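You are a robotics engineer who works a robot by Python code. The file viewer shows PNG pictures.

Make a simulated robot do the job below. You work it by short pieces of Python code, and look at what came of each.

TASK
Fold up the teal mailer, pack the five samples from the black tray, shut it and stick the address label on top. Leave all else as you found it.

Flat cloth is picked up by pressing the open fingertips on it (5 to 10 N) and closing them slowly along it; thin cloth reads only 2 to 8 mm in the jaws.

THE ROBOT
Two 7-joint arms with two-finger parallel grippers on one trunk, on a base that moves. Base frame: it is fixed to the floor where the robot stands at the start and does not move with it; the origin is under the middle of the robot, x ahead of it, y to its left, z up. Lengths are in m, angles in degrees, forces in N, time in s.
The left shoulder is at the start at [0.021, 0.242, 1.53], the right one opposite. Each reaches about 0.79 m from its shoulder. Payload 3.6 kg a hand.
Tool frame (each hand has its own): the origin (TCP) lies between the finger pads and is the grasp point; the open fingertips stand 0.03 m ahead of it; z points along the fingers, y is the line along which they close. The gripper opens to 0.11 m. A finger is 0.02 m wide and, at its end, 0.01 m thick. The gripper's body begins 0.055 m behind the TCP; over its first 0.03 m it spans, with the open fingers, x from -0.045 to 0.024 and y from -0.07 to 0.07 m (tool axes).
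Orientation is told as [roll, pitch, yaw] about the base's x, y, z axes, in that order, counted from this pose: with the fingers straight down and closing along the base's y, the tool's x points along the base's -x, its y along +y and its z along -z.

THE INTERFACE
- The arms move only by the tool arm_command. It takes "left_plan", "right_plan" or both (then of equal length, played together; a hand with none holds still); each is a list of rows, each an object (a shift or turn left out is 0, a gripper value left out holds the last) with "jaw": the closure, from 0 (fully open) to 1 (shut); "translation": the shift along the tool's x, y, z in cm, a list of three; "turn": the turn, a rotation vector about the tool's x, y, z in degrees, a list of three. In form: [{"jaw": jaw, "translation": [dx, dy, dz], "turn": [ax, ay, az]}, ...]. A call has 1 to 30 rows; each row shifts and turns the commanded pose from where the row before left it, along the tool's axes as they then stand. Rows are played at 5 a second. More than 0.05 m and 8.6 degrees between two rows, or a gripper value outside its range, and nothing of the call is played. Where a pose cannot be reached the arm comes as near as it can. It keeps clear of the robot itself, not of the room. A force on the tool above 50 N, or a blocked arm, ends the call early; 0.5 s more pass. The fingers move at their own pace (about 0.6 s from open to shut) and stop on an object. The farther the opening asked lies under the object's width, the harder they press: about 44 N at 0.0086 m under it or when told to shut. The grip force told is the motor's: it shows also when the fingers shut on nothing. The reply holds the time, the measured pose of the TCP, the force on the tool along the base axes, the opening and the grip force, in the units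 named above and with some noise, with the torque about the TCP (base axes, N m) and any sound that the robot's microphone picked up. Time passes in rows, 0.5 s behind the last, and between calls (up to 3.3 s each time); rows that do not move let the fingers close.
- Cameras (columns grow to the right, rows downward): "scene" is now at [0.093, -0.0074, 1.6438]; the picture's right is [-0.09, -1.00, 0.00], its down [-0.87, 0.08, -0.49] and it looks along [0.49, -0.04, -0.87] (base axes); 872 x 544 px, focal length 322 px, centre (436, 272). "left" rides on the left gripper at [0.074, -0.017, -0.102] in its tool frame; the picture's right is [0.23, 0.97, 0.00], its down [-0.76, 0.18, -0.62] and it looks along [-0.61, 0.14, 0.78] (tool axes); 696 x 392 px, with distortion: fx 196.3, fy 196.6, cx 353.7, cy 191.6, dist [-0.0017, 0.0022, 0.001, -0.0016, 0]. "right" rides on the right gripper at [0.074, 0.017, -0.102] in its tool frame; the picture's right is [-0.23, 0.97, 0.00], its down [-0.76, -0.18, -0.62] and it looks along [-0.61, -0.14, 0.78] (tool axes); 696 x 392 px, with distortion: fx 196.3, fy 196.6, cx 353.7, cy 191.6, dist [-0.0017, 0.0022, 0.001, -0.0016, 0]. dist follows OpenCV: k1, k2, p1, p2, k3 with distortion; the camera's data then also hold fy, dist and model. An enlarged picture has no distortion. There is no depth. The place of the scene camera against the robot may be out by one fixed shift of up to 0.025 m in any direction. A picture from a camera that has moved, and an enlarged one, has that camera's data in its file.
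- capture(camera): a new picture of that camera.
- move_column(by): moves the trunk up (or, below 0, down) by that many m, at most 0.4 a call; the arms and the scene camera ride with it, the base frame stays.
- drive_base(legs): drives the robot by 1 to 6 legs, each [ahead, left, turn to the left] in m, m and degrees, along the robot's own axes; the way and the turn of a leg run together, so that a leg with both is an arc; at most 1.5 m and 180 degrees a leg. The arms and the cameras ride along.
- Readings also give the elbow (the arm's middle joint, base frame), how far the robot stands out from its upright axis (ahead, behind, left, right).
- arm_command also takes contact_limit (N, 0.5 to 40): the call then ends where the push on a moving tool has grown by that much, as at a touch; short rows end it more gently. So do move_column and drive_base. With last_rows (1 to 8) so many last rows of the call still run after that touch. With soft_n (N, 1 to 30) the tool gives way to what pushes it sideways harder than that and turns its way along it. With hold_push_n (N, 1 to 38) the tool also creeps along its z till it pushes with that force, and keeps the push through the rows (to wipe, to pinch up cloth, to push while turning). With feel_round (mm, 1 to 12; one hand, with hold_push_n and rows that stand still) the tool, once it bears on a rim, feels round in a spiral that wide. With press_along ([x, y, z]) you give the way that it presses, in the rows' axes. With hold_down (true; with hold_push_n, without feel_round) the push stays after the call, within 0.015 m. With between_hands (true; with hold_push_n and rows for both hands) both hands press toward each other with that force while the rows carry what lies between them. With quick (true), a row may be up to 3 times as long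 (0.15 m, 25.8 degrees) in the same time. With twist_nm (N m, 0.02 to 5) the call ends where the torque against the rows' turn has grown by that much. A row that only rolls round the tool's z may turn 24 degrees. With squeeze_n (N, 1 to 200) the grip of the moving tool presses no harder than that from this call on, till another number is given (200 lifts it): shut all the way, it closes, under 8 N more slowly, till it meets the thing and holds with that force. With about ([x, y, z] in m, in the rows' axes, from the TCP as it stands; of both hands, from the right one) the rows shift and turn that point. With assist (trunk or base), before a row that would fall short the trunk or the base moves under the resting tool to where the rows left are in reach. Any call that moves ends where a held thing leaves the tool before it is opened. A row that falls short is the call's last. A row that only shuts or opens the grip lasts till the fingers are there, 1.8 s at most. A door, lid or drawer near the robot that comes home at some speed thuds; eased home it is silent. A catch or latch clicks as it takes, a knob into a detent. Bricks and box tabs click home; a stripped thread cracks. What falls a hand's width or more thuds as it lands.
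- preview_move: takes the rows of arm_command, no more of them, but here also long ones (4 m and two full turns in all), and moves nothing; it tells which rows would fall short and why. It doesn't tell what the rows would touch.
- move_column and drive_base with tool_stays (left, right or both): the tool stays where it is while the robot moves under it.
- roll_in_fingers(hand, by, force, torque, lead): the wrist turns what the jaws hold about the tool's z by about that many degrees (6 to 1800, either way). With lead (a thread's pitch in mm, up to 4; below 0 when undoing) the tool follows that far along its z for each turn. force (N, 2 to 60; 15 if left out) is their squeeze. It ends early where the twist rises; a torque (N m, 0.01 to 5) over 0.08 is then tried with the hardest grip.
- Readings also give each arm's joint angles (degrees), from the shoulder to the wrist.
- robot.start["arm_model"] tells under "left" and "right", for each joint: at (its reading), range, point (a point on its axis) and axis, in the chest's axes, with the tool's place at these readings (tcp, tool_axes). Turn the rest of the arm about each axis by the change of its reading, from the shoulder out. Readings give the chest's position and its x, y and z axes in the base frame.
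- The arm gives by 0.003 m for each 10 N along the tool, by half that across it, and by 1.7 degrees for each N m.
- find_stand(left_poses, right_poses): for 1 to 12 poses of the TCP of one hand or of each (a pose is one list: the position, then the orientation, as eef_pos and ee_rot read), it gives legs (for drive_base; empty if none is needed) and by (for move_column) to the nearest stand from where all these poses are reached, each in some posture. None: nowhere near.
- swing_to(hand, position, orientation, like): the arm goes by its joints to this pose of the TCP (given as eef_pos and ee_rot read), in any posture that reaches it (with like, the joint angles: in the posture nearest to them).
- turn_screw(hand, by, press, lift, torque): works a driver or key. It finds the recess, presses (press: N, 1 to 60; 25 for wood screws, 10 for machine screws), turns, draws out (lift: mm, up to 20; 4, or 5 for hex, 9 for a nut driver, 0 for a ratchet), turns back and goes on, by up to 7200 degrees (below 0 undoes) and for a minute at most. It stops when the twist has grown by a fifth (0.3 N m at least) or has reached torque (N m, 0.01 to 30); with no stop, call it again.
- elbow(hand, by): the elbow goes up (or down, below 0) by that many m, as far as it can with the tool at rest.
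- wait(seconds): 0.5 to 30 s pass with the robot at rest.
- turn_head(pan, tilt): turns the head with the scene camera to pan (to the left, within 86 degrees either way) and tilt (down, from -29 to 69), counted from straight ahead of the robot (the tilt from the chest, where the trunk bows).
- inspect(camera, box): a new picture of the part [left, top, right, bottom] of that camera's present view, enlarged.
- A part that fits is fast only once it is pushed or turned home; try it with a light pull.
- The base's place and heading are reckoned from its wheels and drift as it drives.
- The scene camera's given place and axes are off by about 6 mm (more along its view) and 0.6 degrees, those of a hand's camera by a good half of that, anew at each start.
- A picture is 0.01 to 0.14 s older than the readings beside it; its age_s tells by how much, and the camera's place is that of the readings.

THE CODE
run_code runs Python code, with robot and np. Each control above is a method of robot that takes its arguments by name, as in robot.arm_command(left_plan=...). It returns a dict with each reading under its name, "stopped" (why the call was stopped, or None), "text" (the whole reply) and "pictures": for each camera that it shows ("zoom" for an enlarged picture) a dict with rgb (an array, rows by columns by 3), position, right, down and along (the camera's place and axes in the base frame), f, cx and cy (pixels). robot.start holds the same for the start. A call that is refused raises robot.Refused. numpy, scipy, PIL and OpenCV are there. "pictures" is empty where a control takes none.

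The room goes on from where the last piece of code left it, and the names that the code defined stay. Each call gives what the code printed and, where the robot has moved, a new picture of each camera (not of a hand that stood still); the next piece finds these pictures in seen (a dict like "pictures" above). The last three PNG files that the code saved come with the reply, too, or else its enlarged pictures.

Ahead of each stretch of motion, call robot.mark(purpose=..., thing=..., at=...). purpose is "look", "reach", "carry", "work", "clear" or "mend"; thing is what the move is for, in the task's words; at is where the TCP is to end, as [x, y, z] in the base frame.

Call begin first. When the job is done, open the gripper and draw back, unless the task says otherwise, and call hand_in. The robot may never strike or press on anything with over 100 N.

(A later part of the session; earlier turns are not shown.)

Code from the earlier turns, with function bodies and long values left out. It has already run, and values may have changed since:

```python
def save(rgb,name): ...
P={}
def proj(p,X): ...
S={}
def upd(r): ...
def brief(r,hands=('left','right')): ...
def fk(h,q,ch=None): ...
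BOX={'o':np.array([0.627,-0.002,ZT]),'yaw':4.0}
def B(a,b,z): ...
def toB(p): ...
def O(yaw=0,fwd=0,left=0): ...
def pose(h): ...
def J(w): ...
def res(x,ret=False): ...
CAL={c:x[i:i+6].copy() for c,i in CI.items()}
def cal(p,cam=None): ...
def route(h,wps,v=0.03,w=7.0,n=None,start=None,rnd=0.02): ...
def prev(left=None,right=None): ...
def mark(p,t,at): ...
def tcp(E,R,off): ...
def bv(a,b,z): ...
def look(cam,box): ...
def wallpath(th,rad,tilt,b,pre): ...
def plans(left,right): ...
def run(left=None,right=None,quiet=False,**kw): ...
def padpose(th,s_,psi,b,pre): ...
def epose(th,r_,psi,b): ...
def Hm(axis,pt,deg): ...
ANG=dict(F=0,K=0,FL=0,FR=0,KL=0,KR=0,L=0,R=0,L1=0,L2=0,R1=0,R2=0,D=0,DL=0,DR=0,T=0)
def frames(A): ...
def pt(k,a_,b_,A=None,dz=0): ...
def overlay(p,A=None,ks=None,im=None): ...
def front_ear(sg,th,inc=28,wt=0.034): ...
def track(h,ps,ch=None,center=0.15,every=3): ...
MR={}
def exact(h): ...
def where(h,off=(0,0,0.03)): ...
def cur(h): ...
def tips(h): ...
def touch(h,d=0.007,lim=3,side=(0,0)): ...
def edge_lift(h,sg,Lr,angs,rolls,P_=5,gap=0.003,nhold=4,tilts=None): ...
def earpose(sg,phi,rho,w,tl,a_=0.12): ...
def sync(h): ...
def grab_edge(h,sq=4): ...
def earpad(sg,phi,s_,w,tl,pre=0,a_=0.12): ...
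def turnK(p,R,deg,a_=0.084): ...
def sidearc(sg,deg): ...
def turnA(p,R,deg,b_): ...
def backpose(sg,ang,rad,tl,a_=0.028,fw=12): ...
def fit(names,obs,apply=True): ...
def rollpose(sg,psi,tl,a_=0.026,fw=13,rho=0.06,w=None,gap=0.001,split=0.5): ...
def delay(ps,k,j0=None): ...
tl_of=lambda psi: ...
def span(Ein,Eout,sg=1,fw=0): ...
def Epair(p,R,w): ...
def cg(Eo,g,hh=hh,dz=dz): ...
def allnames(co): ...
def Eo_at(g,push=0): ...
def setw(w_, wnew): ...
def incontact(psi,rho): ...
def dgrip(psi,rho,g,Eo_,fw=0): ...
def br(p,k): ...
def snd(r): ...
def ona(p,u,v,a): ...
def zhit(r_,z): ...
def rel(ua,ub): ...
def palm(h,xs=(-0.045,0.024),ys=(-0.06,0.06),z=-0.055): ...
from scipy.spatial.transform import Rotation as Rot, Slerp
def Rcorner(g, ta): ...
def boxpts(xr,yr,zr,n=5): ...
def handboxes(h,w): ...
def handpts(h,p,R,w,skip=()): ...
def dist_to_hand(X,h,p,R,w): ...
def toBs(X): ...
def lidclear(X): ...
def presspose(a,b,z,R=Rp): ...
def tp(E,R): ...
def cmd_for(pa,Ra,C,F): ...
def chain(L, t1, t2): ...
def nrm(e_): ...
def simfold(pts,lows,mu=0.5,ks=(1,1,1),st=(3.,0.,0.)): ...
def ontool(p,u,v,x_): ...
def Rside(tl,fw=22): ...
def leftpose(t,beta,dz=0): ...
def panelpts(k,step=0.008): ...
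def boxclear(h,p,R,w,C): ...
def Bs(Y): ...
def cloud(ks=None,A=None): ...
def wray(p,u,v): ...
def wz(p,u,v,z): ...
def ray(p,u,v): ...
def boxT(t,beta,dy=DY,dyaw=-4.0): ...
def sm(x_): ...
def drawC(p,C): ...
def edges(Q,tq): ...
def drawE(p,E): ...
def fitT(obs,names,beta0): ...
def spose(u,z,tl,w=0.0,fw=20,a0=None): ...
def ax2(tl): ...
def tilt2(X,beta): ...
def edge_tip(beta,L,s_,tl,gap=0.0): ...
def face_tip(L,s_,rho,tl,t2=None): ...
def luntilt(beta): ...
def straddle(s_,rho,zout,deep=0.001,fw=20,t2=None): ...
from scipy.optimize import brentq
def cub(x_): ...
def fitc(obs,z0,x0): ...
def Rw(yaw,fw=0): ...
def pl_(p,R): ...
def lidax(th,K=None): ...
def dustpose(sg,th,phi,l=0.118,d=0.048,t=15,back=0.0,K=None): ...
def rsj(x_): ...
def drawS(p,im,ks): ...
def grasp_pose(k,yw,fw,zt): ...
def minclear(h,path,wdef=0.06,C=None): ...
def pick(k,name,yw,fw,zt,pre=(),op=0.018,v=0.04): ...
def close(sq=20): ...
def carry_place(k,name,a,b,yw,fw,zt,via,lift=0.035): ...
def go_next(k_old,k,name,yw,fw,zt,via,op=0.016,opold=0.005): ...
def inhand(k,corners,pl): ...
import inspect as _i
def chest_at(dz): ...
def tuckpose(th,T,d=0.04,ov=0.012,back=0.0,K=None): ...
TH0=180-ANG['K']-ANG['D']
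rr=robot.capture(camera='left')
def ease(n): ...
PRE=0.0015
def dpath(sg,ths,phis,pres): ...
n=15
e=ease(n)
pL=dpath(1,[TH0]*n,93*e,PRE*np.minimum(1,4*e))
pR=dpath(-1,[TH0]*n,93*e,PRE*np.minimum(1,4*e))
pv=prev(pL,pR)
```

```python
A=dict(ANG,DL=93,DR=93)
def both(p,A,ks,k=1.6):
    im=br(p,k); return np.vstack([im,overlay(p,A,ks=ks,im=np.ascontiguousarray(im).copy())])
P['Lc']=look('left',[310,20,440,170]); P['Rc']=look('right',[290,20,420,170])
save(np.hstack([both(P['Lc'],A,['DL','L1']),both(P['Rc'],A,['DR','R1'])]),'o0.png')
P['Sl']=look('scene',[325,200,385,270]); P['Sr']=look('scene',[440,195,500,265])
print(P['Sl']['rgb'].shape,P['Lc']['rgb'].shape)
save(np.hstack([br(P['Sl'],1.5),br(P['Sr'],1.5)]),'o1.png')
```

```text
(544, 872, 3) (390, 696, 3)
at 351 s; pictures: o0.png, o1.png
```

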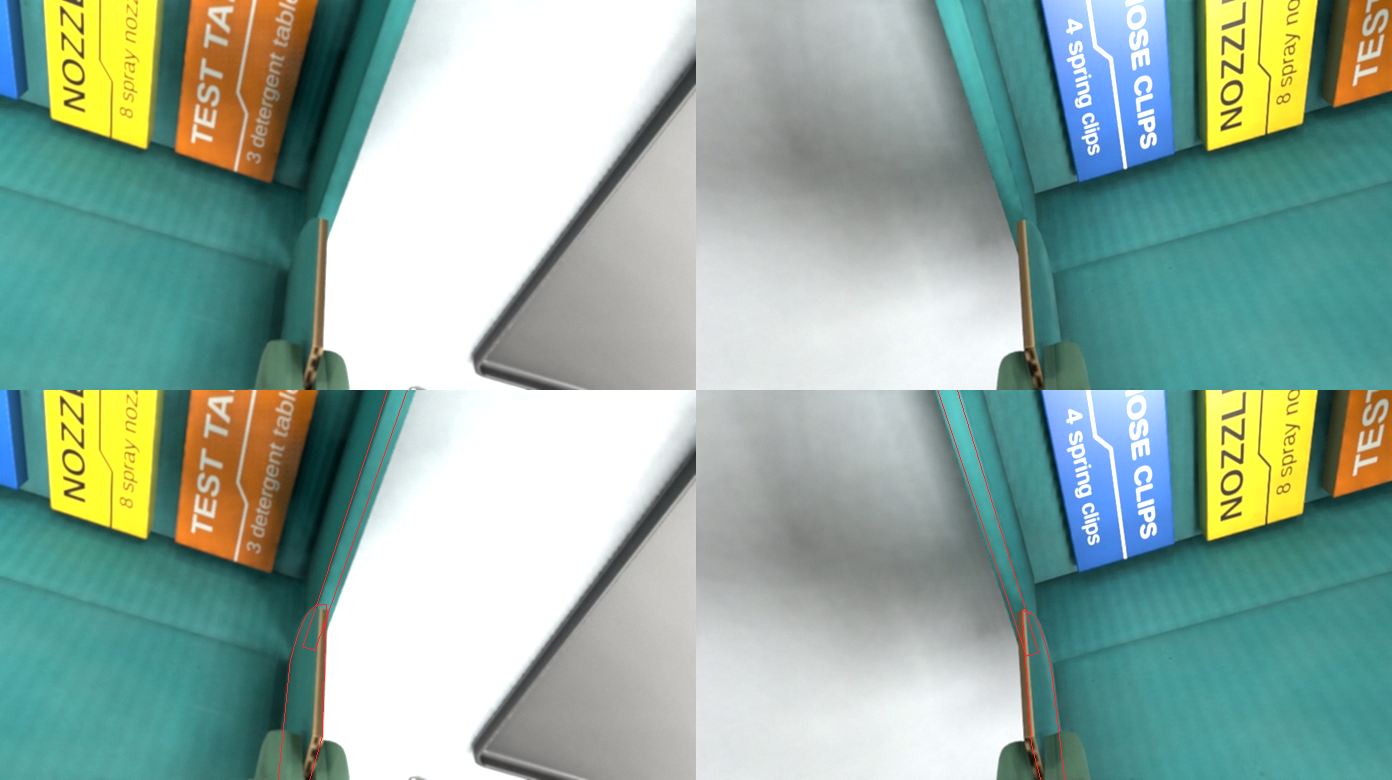

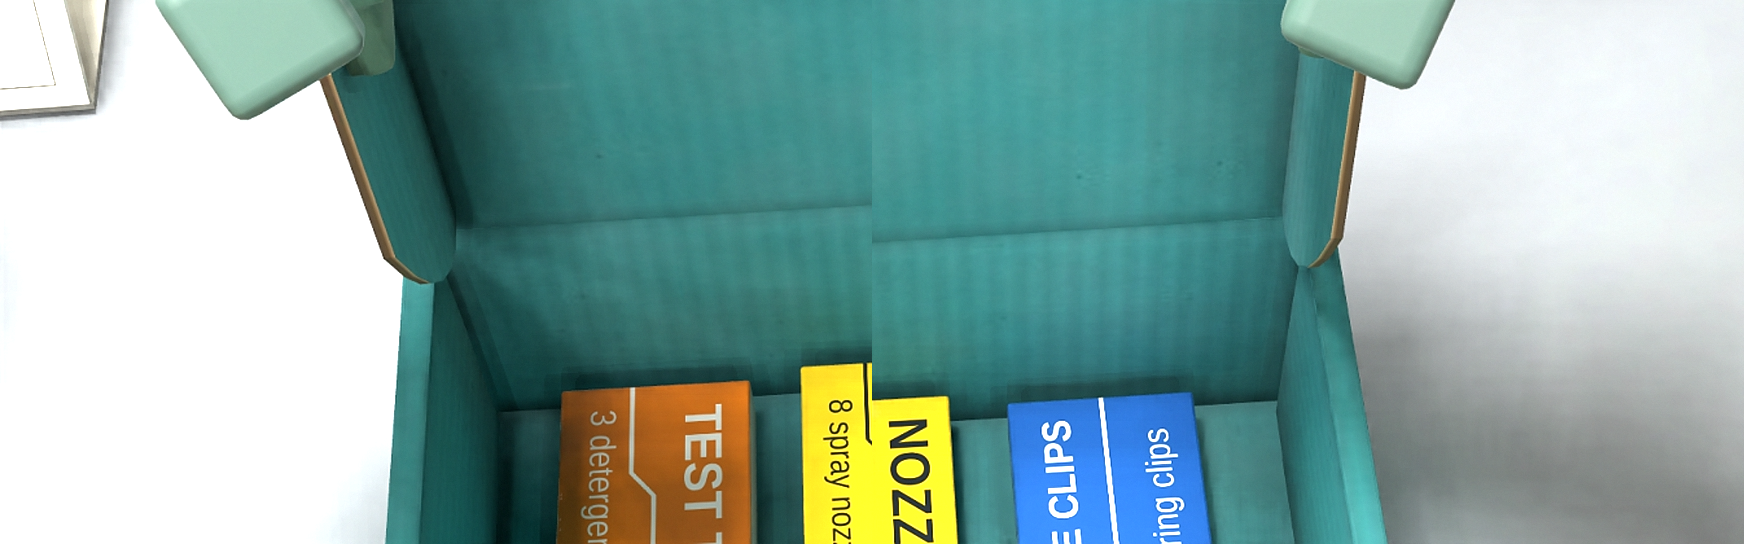

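```python
TH1=52
n=14; e=ease(n); ths=TH0+(TH1-TH0)*e
pL=dpath(1,ths,[93.5]*n,[PRE]*n); pR=dpath(-1,ths,[93.5]*n,[PRE]*n)
pv=prev(pL,pR); assert 'every row' in pv['text']
track('right',pR,every=4)
mark('work','mailer lid',pL[-1][0])
r=run(pL,pR,contact_limit=15); snd(r)
A=dict(ANG,DL=93.5,DR=93.5,D=180-ANG['K']-TH1)
P['Lb']=look('left',[170,0,530,240]); P['Rb']=look('right',[170,0,530,240]); P['Sa']=look('scene',[300,170,540,350])
save(overlay(P['Lb'],A,ks=['D','DL','L1']),'o0.png'); save(overlay(P['Rb'],A,ks=['D','DR','R1']),'o1.png'); save(overlay(P['Sa'],A,ks=['D','T','F']),'o2.png')
```

```text
preview: every row is in reach
0 [  71.   26.  -78.   96.   92. -109.  106.] 0.0001 [ 0.54 -0.32  1.21]
4 [  66.   30.  -82.  110.   76. -107.  116.] 0.0001 [ 0.52 -0.34  1.19]
8 [  39.   28.  -66.  119.   45. -114.  110.] 0.0001 [ 0.44 -0.34  1.08]
12 [ 12.  20. -50. 120.   7. -96.  87.] 0.0 [ 0.33 -0.31  1.02]
13 [  9.  18. -48. 120.   1. -92.  84.] 0.0 [ 0.31 -0.3   1.01]
t 356.1 stopped None
left [0.6047 0.1635 0.9635] [ -3.7 -53.2   8.7] F [0.1, 0.5, 0.6] M [0.05, 0.1, -0.07] w 0.0014 gf 44.2 
   q [69.3, 33.9, -115.8, 122.6, 30.9, -105.1, 147.4] el [0.4612, 0.4226, 1.1868]
right [ 0.6171 -0.064   0.9656] [  3.5 -53.1  -2.3] F [1.2, -0.8, 0.2] M [-0.16, -0.2, -0.04] w 0.0015 gf 44.1 
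   q [47.2, 31.8, -91.4, 120.1, 25.2, -109.5, 130.5] el [0.4638, -0.3552, 1.1106]
  >> left joints allow a turn about the tool's z of: [350.0, -130.0]
  >> right joints allow a turn about the tool's z of: [120.0, -350.0]
SOUND []
at 356 s; pictures: scene, right, left, o0.png, o1.png, o2.png
```

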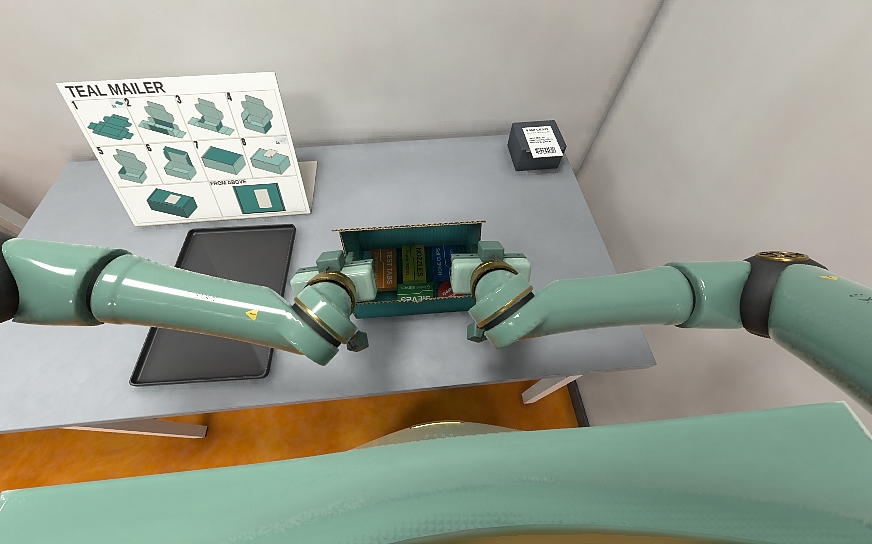

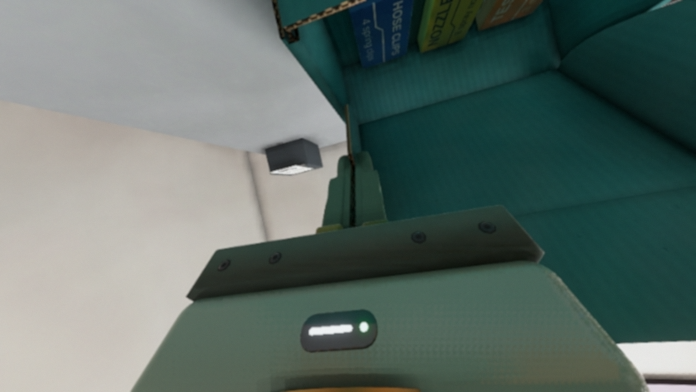

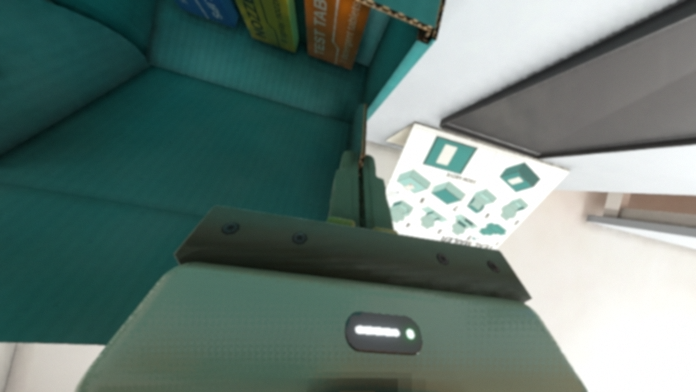

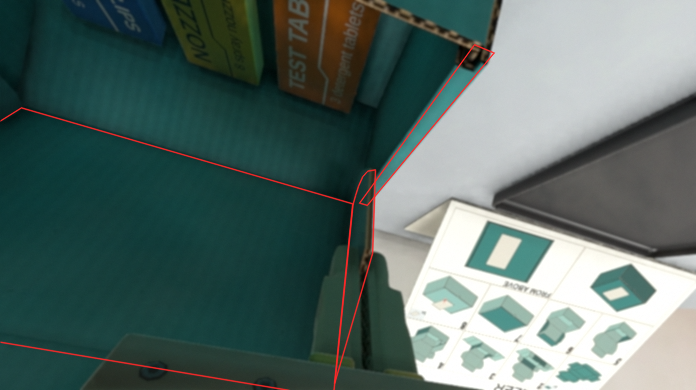

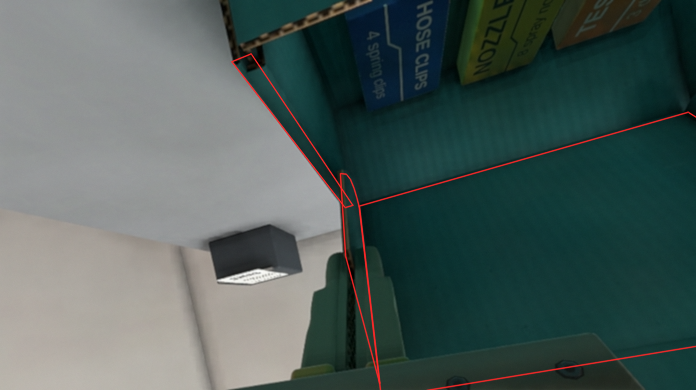

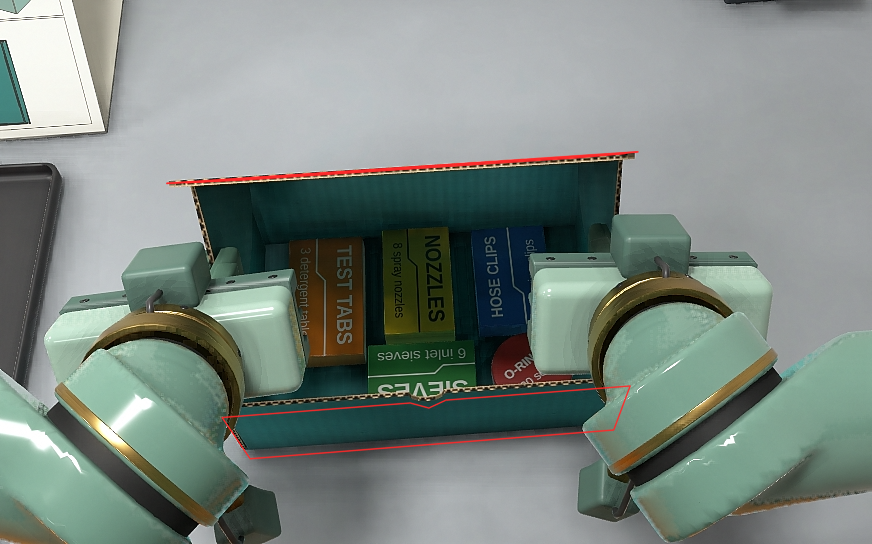

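```python
P['Sa']=look('scene',[345,275,495,335]); 
P['Lb']=look('left',[290,0,480,110]); P['Rb']=look('right',[230,0,420,110])
save(overlay(P['Sa'],A,ks=['F'],im=np.ascontiguousarray(br(P['Sa'],1.5))),'o0.png')
save(np.vstack([overlay(P['Lb'],A,ks=['F','L1'],im=np.ascontiguousarray(br(P['Lb'],1.8))),overlay(P['Rb'],A,ks=['F','R1'],im=np.ascontiguousarray(br(P['Rb'],1.8)))]),'o1.png')
P['Sb']=look('scene',[320,200,500,280]); save(overlay(P['Sb'],A,ks=[],im=np.ascontiguousarray(br(P['Sb'],1.5))),'o2.png')
```

```text
at 356 s; pictures: o0.png, o1.png, o2.png
```

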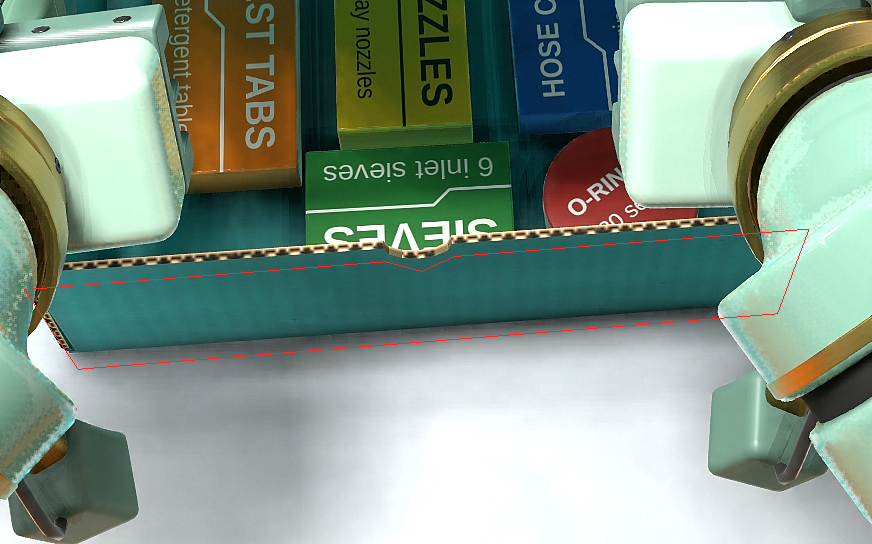

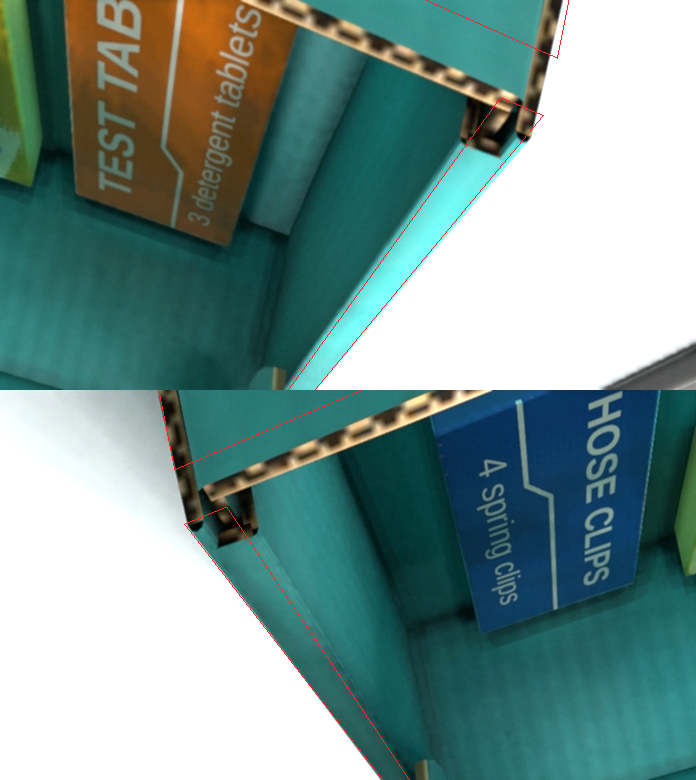

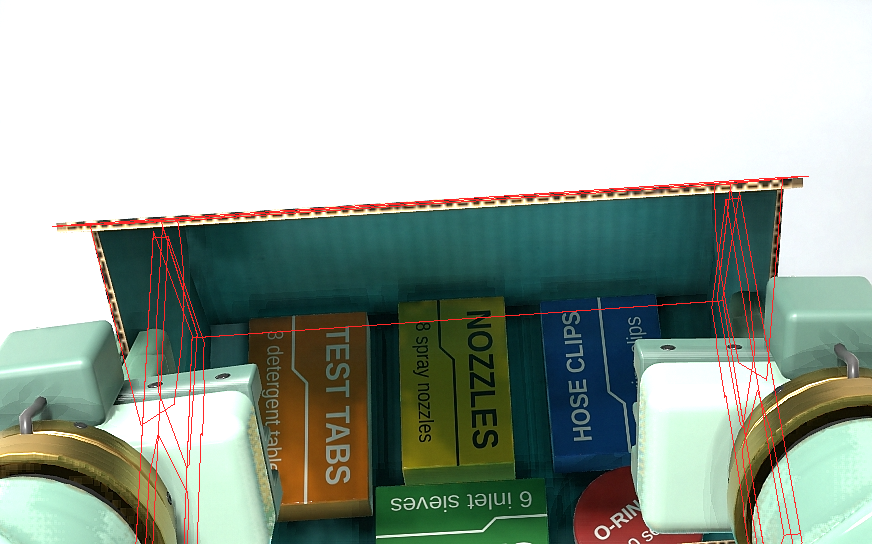

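```python
Hold=lidax(TH1)[0].copy(); BOXold=dict(o=BOX['o'].copy(),yaw=BOX['yaw']); Kold=ANG['K']
obs=[(P['Lb'],'F',-0.165,0.125,518,104),(P['Rb'],'F',-0.165,-0.125,207,102),(P['Sa'],'F',-0.165,0.011,384,246),(P['Sa'],'F',-0.165,-0.011,455,238),(P['Sa'],'F',-0.084,0.125,72,351,-0.0011),
 (P['Lb'],'L',-0.0855,0.21,524,135),(P['Rb'],'R',-0.0855,-0.21,194,134)]
fit(['da','db','dyaw','F'],obs,apply=False)
obs2=[(P['Sb'],'T',0.39,0.112,58,227),(P['Sb'],'T',0.39,-0.112,802,182)]
A=dict(ANG,DL=93.5,DR=93.5,D=180-ANG['K']-TH1)
for o_ in obs2: print(proj(o_[0],B(*pt(o_[1],o_[2],o_[3],A))),o_[4:])
print(Hold, toB(Hold))
```

```text
{'da': 6.0, 'db': -0.7, 'dyaw': -0.8, 'F': 86.8} res mm [ 1.   0.4 -1.9  0.5 -0.4 -0.8 -1.2  0.3  1.8  0.2  0.6  0.6 -0.6  0.5]
[ 51.73363015 225.98048661] (58, 227)
[807.49295662 175.55371143] (802, 182)
[0.74572929 0.05863789 0.8826054 ] [9.09234156e-02 3.56747816e-18 8.23053959e-02]
at 356 s; pictures: none, as the robot has not moved
```

```python
fit(['da','db','dyaw','F'],obs,apply=True)
BOX['yaw']+=0.15
ANG['K']=float(np.degrees(np.arccos((toB(Hold)[0]-0.084)/0.0815))); ANG['D']=180-ANG['K']-TH1; ANG['DL']=93.5; ANG['DR']=90
print(BOX,ANG['K'],toB(Hold))
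C0=cloud()
p0_,R0_=cur('right')
pt1,Rt=tuckpose(TH1,0,d=0.042,back=0.0); pt0,_=tuckpose(TH1,0,d=0.042,back=0.035)
print(Rot.from_matrix(R0_.T@Rt).magnitude()*57.3, toB(p0_),toB(pt1))
sl=Slerp([0,1],Rot.from_matrix([R0_,Rt])); jo=J(0.022)
pa=p0_-R0_[:,2]*0.036-bv(0,1,0)*0.001
pb=pa+bv(-0.012,-0.045,0.012)
pc=pt0+bv(-0.012,-0.01,-0.008)
body=route('right',[(pa,R0_,jo),(pb,sl(0.22).as_matrix(),jo),(pc,sl(0.85).as_matrix(),jo),(pt0,Rt,jo),(pt1,Rt,jo)],v=0.025,w=8.5,start=(p0_,R0_),rnd=0.012)
pR=[[p0_,R0_,jo]]+body
print(len(pR),[boxclear('right',a[0],a[1],0.022,C0) for a in pR])
print(max(Rot.from_matrix(a[1].T@b[1]).magnitude()*57.3 for a,b in zip(pR,pR[1:])))
track('right',pR,every=3)
```

```text
{'da': 6.0, 'db': -0.7, 'dyaw': -0.8, 'F': 86.8} res mm [ 1.   0.4 -1.9  0.5 -0.4 -0.8 -1.2  0.3  1.8  0.2  0.6  0.6 -0.6  0.5]
{'o': array([0.66100425, 0.0531353 , 0.8003    ]), 'yaw': np.float64(2.654038881067276)} 89.37503700187817 [0.08488896 0.00157348 0.0823054 ]
113.64046841061706 [-0.04825361 -0.11392852  0.1623574 ] [-0.04255297 -0.13        0.24571338]
21 [(0.007, 'DR', 'f2'), (0.007, 'DR', 'f2'), (0.01, 'DR', 'f2'), (0.017, 'DR', 'f1'), (0.02, 'DR', 'f1'), (0.027, 'DR', 'f1'), (0.036, 'DR', 'f1'), (0.039, 'DR', 'f1'), (0.04, 'DR', 'f1'), (0.041, 'DR', 'f1'), (0.04, 'T', 'f1'), (0.037, 'T', 'f1'), (0.036, 'T', 'f1'), (0.035, 'T', 'f1'), (0.035, 'T', 'f1'), (0.034, 'T', 'f1'), (0.031, 'T', 'f2'), (0.027, 'T', 'f2'), (0.019, 'T', 'f2'), (0.011, 'T', 'f1'), (0.011, 'T', 'f1')]
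8.2532885949277
0 [  32.   30.  -75.  120.   17. -104.  114.] 0.0002 [ 0.41 -0.35  1.07]
3 [  8.  24. -52. 129.   2. -95.  87.] 0.0 [ 0.31 -0.33  1.02]
6 [  1.  43. -48. 133. -10. -61.  75.] 0.0 [ 0.28 -0.43  1.07]
9 [  0.  53. -43. 127. -27. -23.  68.] 0.0 [ 0.29 -0.47  1.11]
12 [  1.  53. -34. 116. -38.  17.  51.] 0.0 [ 0.29 -0.47  1.11]
15 [ 15.  52. -39. 102. -43.  49.  32.] 0.0 [ 0.34 -0.46  1.11]
18 [ 30.  48. -48.  90. -50.  69.  20.] 0.0 [ 0.39 -0.44  1.12]
20 [ 31.  45. -50.  91. -50.  64.  23.] 0.0 [ 0.4  -0.43  1.11]
at 356 s; pictures: none, as the robot has not moved
```

```python
pt0,_=tuckpose(TH1,0,d=0.042,back=0.022)
pa=p0_-R0_[:,2]*0.032-bv(0,1,0)*0.001
pb=pa+bv(-0.004,-0.016,0.006)
pc=pt0+bv(-0.012,0.0,-0.012)
body=route('right',[(pa,R0_,jo),(pb,sl(0.15).as_matrix(),jo),(pc,sl(0.85).as_matrix(),jo),(pt0,Rt,jo),(pt1,Rt,jo)],v=0.025,w=8.5,start=(p0_,R0_),rnd=0.012)
pR=[[p0_,R0_,jo]]+body
print(len(pR),[boxclear('right',a[0],a[1],0.022,C0) for a in pR])
print(max(Rot.from_matrix(a[1].T@b[1]).magnitude()*57.3 for a,b in zip(pR,pR[1:])))
for c_ in (0.0,0.02): track('right',pR,center=c_,every=3)
pv=prev(None,pR)
print(S['stands out'])
```

```text
20 [(0.007, 'DR', 'f2'), (0.007, 'DR', 'f2'), (0.01, 'DR', 'f2'), (0.015, 'DR', 'f2'), (0.016, 'DR', 'f1'), (0.017, 'DR', 'f1'), (0.019, 'DR', 'f1'), (0.021, 'DR', 'f1'), (0.021, 'DR', 'f2'), (0.021, 'DR', 'f2'), (0.018, 'T', 'f2'), (0.015, 'T', 'f2'), (0.013, 'T', 'f2'), (0.012, 'T', 'f2'), (0.012, 'T', 'f2'), (0.012, 'T', 'f2'), (0.012, 'T', 'f2'), (0.013, 'T', 'f2'), (0.011, 'T', 'f2'), (0.011, 'T', 'f1')]
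8.33328449088544
0 [  48.   32.  -91.  120.   25. -109.  130.] 0.0 [ 0.46 -0.36  1.11]
3 [  47.   36.  -94.  128.   22. -111.  130.] 0.0 [ 0.46 -0.37  1.12]
6 [  58.   46. -111.  130.   -6.  -85.  123.] 0.0 [ 0.46 -0.42  1.17]
9 [  68.   53. -122.  124.  -41.  -59.  126.] 0.0001 [ 0.45 -0.45  1.21]
12 [  76.   56. -128.  114.  -86.  -46.  151.] 0.0001 [ 0.45 -0.46  1.24]
15 [  90.   47. -143.  101. -106.  -63.  172.] 0.0116 [ 0.5  -0.43  1.27]
18 [  95.   38. -147.   91. -108.  -77.  172.] 0.0497 [ 0.53 -0.39  1.29]
19 [  95.   36. -147.   92. -107.  -76.  172.] 0.0428 [ 0.53 -0.38  1.29]
0 [  45.   32.  -89.  120.   24. -108.  128.] 0.0 [ 0.46 -0.36  1.1 ]
3 [  38.   36.  -84.  128.   17. -108.  120.] 0.0 [ 0.43 -0.38  1.09]
6 [ 41.  48. -92. 130.  -9. -78. 109.] 0.0 [ 0.41 -0.43  1.13]
9 [ 43.  58. -93. 124. -43. -44. 108.] 0.0 [ 0.4  -0.47  1.16]
12 [  49.   61.  -93.  114. -108.  -28.  155.] 0.0 [ 0.4  -0.48  1.19]
15 [  88.   49. -140.  101. -109.  -61.  172.] 0.0148 [ 0.49 -0.44  1.27]
18 [  95.   38. -147.   91. -108.  -77.  172.] 0.0497 [ 0.53 -0.39  1.29]
19 [  95.   36. -147.   92. -107.  -76.  172.] 0.0428 [ 0.53 -0.38  1.29]
preview: every row is in reach
[0.442, 0.31, 0.465, 0.44]
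at 356 s; pictures: scene
```

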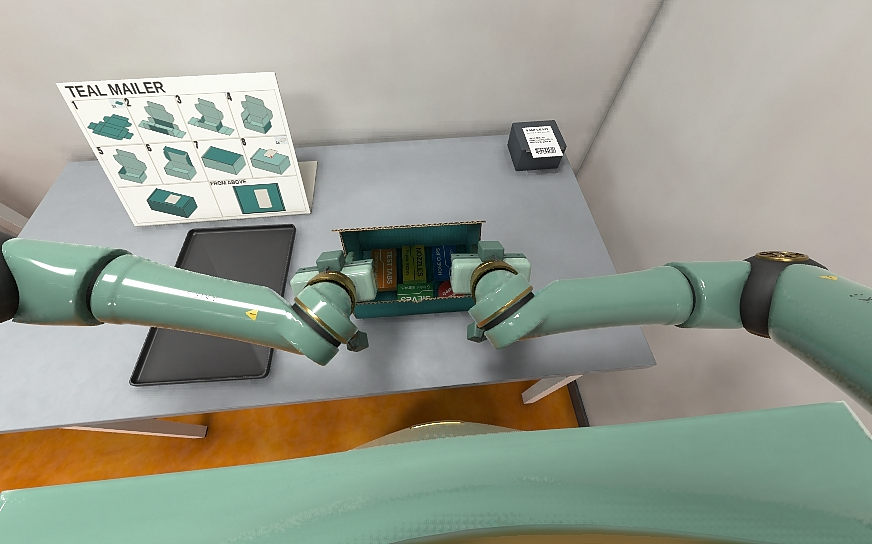

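```python
seq=pR[1:]+[[*tuckpose(TH1,T_,d=0.042),None] for T_ in (25,50,75,102)]+[[*tuckpose(th_,102,d=0.042),None] for th_ in (40,30,19)]
print(len(seq)); pv=prev(None,seq)
for T_ in (98,100,102,104,106):
    for d_ in (0.040,0.044,0.048):
        A=dict(ANG,T=T_,DR=88); Cx=cloud(['DR'],A); p,R=tuckpose(TH1,T_,d=d_,ov=0.012)
        L_=(Cx['DR']-p)@R
        # finger: 9.5 mm thick for first 25 mm
        def dd(lo,hi): return np.linalg.norm(np.maximum(0,np.maximum(np.array(lo)-L_,L_-np.array(hi))),axis=1).min()
        print(T_,d_,round(1000*min(dd([-.01,-.0105,.005],[.01,.0105,.03]),dd([-.01,-.016,-.05],[.01,.016,.005])),1),end=' | ')
    th_=brentq(lambda t:pt('T',0.4055,0,dict(ANG,T=T_,D=180-ANG['K']-t))[2]-0.083,5,50)
    print('enters at',round(th_,1),'a',pt('T',0.4055,0,dict(ANG,T=T_,D=180-ANG['K']-th_)).round(4),'wall',pt('F',-0.165,0.05).round(4))
```

```text
26
preview: every row is in reach
98 0.04 3.8 | 98 0.044 3.8 | 98 0.048 5.3 | enters at 25.8 a [-0.0866  0.      0.083 ] wall [-0.0885  0.05    0.082 ]
100 0.04 2.5 | 100 0.044 2.5 | 100 0.048 3.8 | enters at 26.1 a [-0.0841  0.      0.083 ] wall [-0.0885  0.05    0.082 ]
102 0.04 1.3 | 102 0.044 1.3 | 102 0.048 2.3 | enters at 26.3 a [-0.0816  0.      0.083 ] wall [-0.0885  0.05    0.082 ]
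104 0.04 0.1 | 104 0.044 0.1 | 104 0.048 0.8 | enters at 26.5 a [-0.079  0.     0.083] wall [-0.0885  0.05    0.082 ]
106 0.04 0.0 | 106 0.044 0.0 | 106 0.048 0.0 | enters at 26.7 a [-0.0764  0.      0.083 ] wall [-0.0885  0.05    0.082 ]
at 356 s; pictures: scene
```

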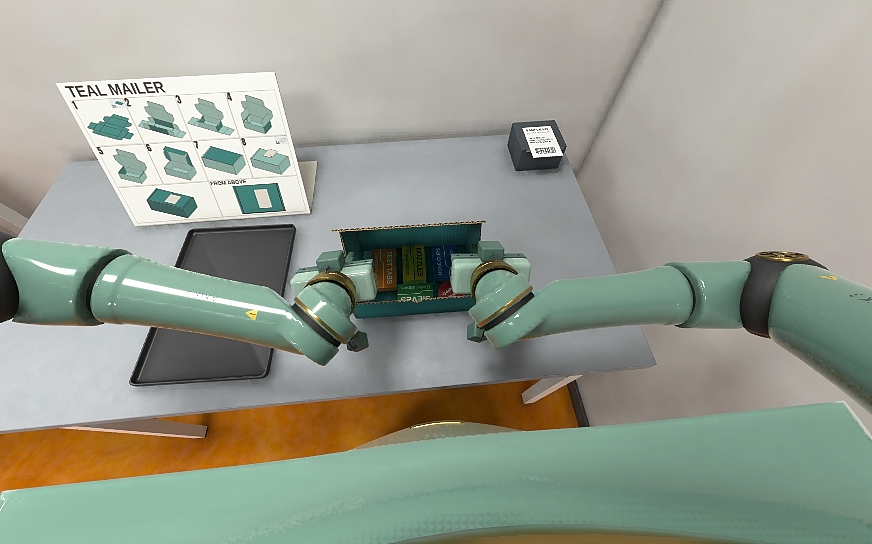

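```python
mark('reach','tuck flap of the mailer lid',pt1)
r=run(None,pR); snd(r); brief(r,['left'])
P['Rb']=look('right',[200,20,500,240]); save(overlay(P['Rb'],ks=['D','T','DR'],im=np.ascontiguousarray(br(P['Rb'],1.3))),'o0.png')
P['Sa']=look('scene',[300,170,540,350]); save(overlay(P['Sa'],ks=['D','T','F']),'o1.png')
print(S['stands out'])
```

```text
t 361.9 stopped None
right [ 0.6225 -0.079   1.0474] [ -90.1  -51.8 -177.3] F [-0.3, 1.2, -0.3] M [-0.02, -0.01, 0.0] w 0.0217 gf 0.0 
   q [25.6, 41.1, -40.7, 91.7, -60.1, 68.3, 27.0] el [0.3847, -0.415, 1.0925]
  >> right joints allow a turn about the tool's z of: [210.0, -200.0]
SOUND []
t 361.9 stopped None
left [0.6045 0.1635 0.9635] [ -3.8 -53.2   8.6] F [0.4, -0.1, 1.5] M [0.05, -0.1, 0.0] w 0.0014 gf 44.2 
   q [69.3, 33.9, -115.9, 122.5, 30.9, -105.0, 147.4] el [0.4603, 0.4189, 1.1901]
  >> right joints allow a turn about the tool's z of: [210.0, -200.0]
[0.472, 0.31, 0.465, 0.511]
at 362 s; pictures: scene, right, o0.png, o1.png
```

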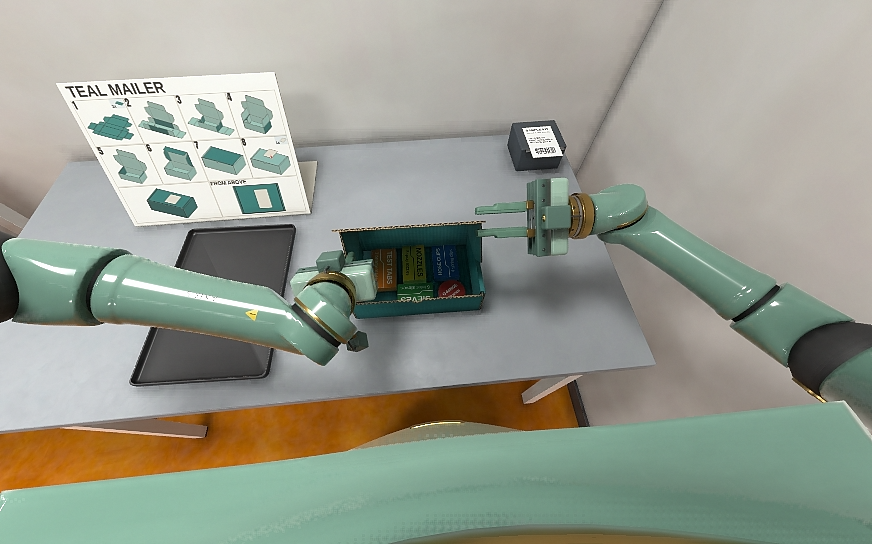

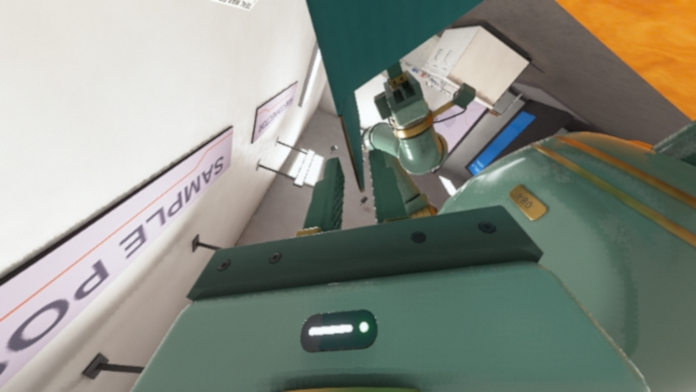

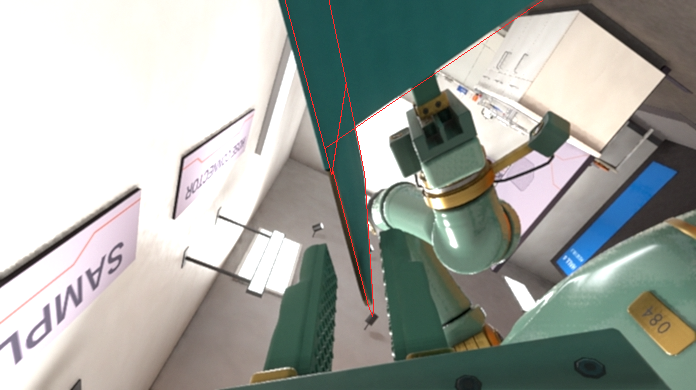

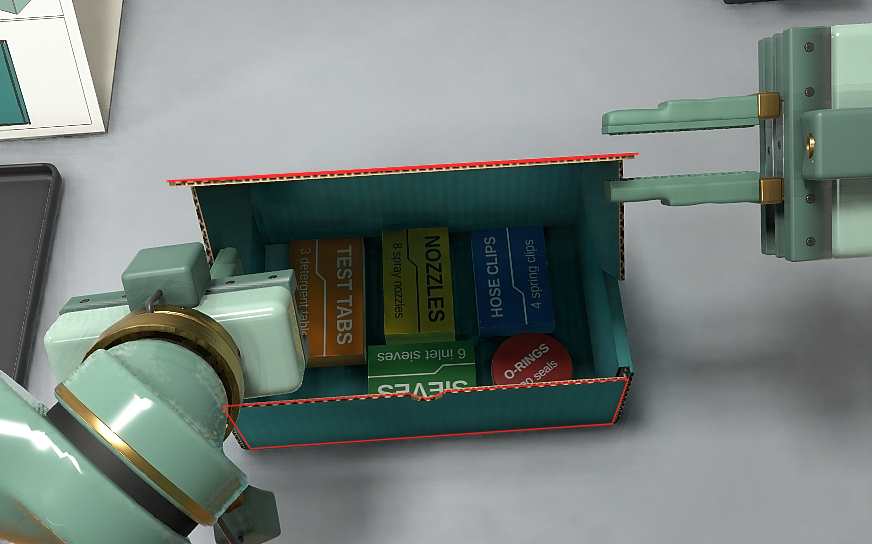

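```python
q1=look('scene',[440,205,510,315]); q2=look('left',[20,0,240,130])
save(br(q1,1.6),'o0.png'); save(br(q2,2.4),'o1.png')
q3=look('right',[300,90,420,210]); save(overlay(q3,ks=['D','T','DR'],im=np.ascontiguousarray(br(q3,1.8))),'o2.png'); P['Rc']=q3
```

```text
at 362 s; pictures: o0.png, o1.png, o2.png
```

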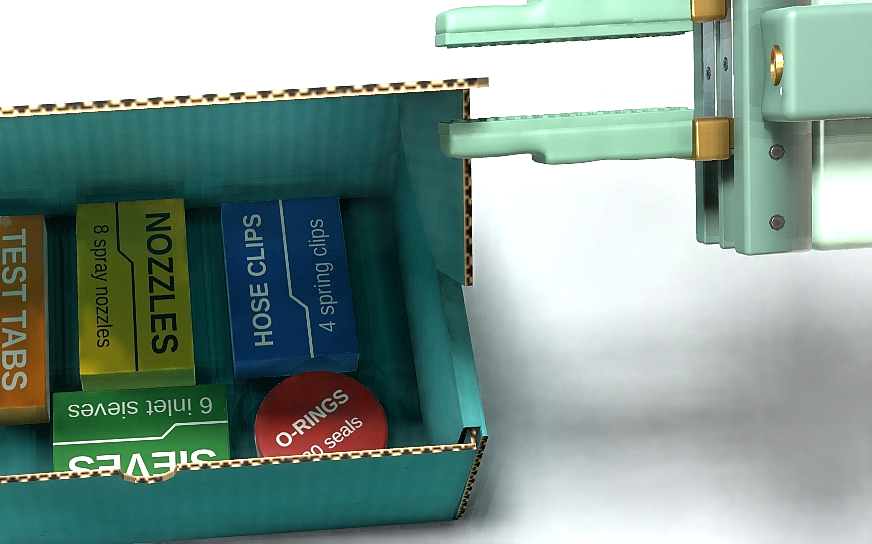

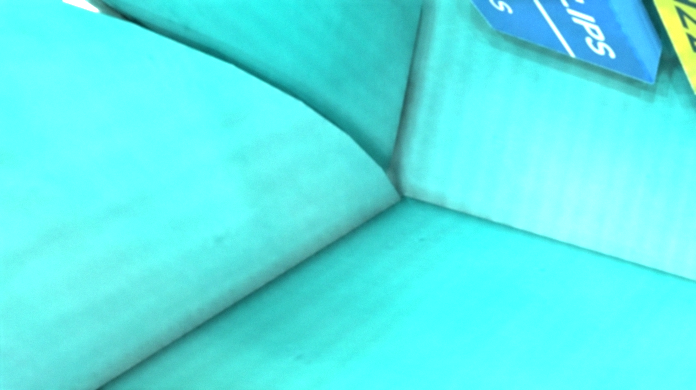

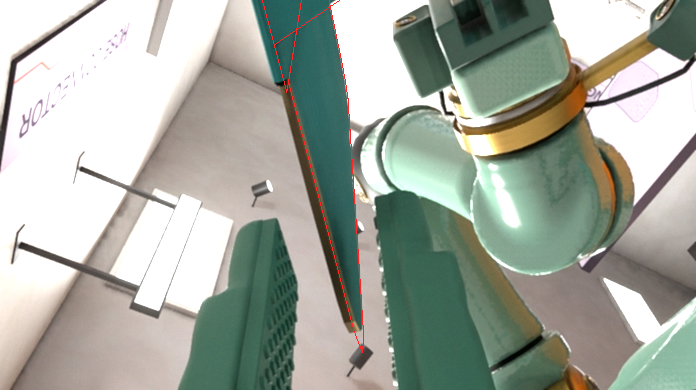

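```python
DT=0.042; TT=102; TH2=32
pl0,Rl0=cur('left'); jl=J(0.02)
la=pl0-Rl0[:,2]*0.031+bv(0,0.001,0); lb=la+bv(-0.004,0.03,0.008)
lc=B(-0.065,0.165,0.255); ld=B(-0.052,0.075,0.225)
Rlc=O(0,28,0); Rld=O(0,4,0)
h1=[[pl0,Rl0,jl]]+route('left',[(la,Rl0,jl),(lb,Rl0,jl)],n=5,start=(pl0,Rl0),rnd=0.008)
n=18; e=ease(n)
h2=route('left',[(lc,Rlc,jl),(ld,Rld,jl)],n=n,start=(lb,Rl0),rnd=0.03)
pL=h1+h2
rot=(TT+TH1-TH2)*e
ths=TH1-(TH1-TH2)*np.clip((e-0.35)/0.65,0,1)**1.8; Ts=np.minimum(TT,rot-(TH1-ths))
pR=[[*cur('right'),None]]*(len(h1)-1)+[[*tuckpose(t_,T_,d=DT),None] for t_,T_ in zip(ths,Ts)]
pR=pR+[pR[-1]]
st=[(TH1,0)]*(len(h1)-1)+list(zip(ths,Ts))+[(ths[-1],Ts[-1])]
print([(round(a),round(b)) for a,b in st])
cl=[];cr=[]
for a,b,(t_,T_) in zip(pL,pR,st):
    Cx=cloud(None,dict(ANG,D=180-ANG['K']-t_,T=T_,DL=89,DR=89)); cl.append(boxclear('left',a[0],a[1],0.02,Cx)[:2]); Cx.pop('T'); cr.append(boxclear('right',b[0],b[1],0.002,Cx)[:2])
print(cl); print(cr)
print(max(Rot.from_matrix(a[1].T@b[1]).magnitude()*57.3 for a,b in zip(pR,pR[1:])))
pv=prev(pL,pR); track('left',pL,center=0.02,every=5); track('right',pR,center=0.02,every=5)
```

```text
[(52, 0), (52, 0), (52, 0), (52, 0), (52, 0), (52, 5), (52, 10), (52, 16), (52, 22), (52, 30), (52, 37), (52, 45), (52, 52), (51, 60), (49, 66), (48, 73), (46, 79), (43, 84), (41, 89), (39, 93), (36, 96), (34, 99), (32, 102), (32, 102)]
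[(0.005, 'DL'), (0.006, 'DL'), (0.007, 'DL'), (0.012, 'DL'), (0.014, 'DL'), (0.016, 'DL'), (0.018, 'DL'), (0.02, 'DL'), (0.022, 'T'), (0.016, 'T'), (0.016, 'T'), (0.018, 'T'), (0.021, 'T'), (0.023, 'T'), (0.027, 'T'), (0.027, 'D'), (0.025, 'D'), (0.023, 'D'), (0.022, 'D'), (0.022, 'D'), (0.023, 'D'), (0.025, 'D'), (0.027, 'D'), (0.025, 'D')]
[(0.032, 'D'), (0.032, 'D'), (0.032, 'D'), (0.032, 'D'), (0.032, 'D'), (0.032, 'D'), (0.032, 'D'), (0.032, 'D'), (0.032, 'D'), (0.032, 'D'), (0.032, 'D'), (0.029, 'DR'), (0.025, 'DR'), (0.021, 'DR'), (0.017, 'DR'), (0.013, 'DR'), (0.009, 'DR'), (0.006, 'DR'), (0.003, 'DR'), (0.0, 'DR'), (0.0, 'DR'), (0.0, 'DR'), (0.0, 'DR'), (0.0, 'DR')]
8.117195959479984
preview: every row is in reach
0 [  66.   35. -112.  122.   30. -104.  144.] 0.0 [0.45 0.42 1.18]
5 [  50.   46.  -94.  133.   25. -106.  130.] 0.0 [0.38 0.47 1.15]
10 [  48.   48.  -77.  136.   48. -108.  117.] 0.0 [0.38 0.47 1.15]
15 [  58.   46.  -71.  131.   80. -115.  113.] 0.0 [0.41 0.47 1.18]
20 [  68.   34.  -78.  116.   98. -115.  115.] 0.0 [0.46 0.42 1.2 ]
23 [  71.   29.  -82.  108.  104. -113.  113.] 0.0 [0.48 0.39 1.21]
0 [ 26.  41. -41.  91. -60.  68.  27.] 0.0 [ 0.39 -0.41  1.09]
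5 [ 26.  42. -42.  92. -59.  68.  22.] 0.0 [ 0.39 -0.42  1.09]
10 [ 22.  40. -40.  91. -62.  69. -13.] 0.0 [ 0.37 -0.41  1.08]
15 [ 19.  36. -38.  85. -65.  74. -59.] 0.0 [ 0.36 -0.4   1.07]
20 [  19.   32.  -38.   76.  -67.   79. -102.] 0.0 [ 0.36 -0.38  1.05]
23 [  19.   31.  -39.   73.  -68.   80. -115.] 0.0 [ 0.36 -0.37  1.05]
at 362 s; pictures: scene
```

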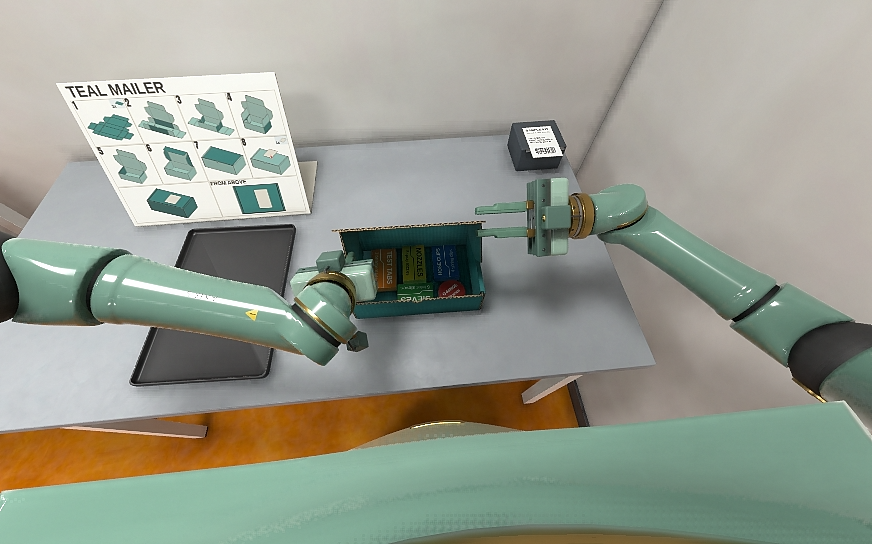

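```python
mark('work','tuck flap of the mailer lid',pR[-1][0])
r=run(None,[[*cur('right'),1.0]])
assert 0.0008<S['right_grip_width']<0.004 and not r['stopped']
r=run(pL,pR); snd(r)
ANG.update(D=180-ANG['K']-TH2,T=TT,DL=89,DR=89)
P['Rb']=look('right',[200,20,560,260]); save(overlay(P['Rb'],ks=['D','T','DR','F'],im=np.ascontiguousarray(br(P['Rb'],1.4))),'o0.png')
P['Sa']=look('scene',[320,215,540,345]); save(overlay(P['Sa'],ks=['D','T','F'],im=np.ascontiguousarray(br(P['Sa'],1.3))),'o1.png')
```

```text
t 362.9 stopped None
right [ 0.6227 -0.0795  1.0476] [ -90.   -51.8 -177.3] F [0.2, 0.5, 0.9] M [-0.03, 0.02, 0.04] w 0.0015 gf 44.1 
   q [25.7, 41.2, -40.7, 91.6, -60.2, 68.4, 27.0] el [0.3854, -0.413, 1.0935]
  >> right joints allow a turn about the tool's z of: [210.0, -200.0]
t 368.5 stopped None
left [0.6052 0.1247 1.0265] [ 0.  -4.2  2.8] F [0.4, 0.1, 0.3] M [0.01, 0.01, -0.02] w 0.0199 gf 0.0 
   q [90.6, 27.8, -104.7, 108.7, 104.3, -89.4, 108.6] el [0.5055, 0.3909, 1.2898]
right [ 0.5975 -0.0785  0.9314] [ -90.2   69.8 -177.8] F [0.8, -0.5, -0.2] M [0.11, 0.15, 0.01] w 0.0015 gf 44.3 
   q [16.3, 29.0, -33.3, 73.5, -73.9, 82.9, -113.1] el [0.3517, -0.3603, 1.0456]
  >> left joints allow a turn about the tool's z of: [290.0, -70.0]
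  >> right joints allow a turn about the tool's z of: [340.0, -60.0]
SOUND []
at 368 s; pictures: scene, right, left, o0.png, o1.png
```

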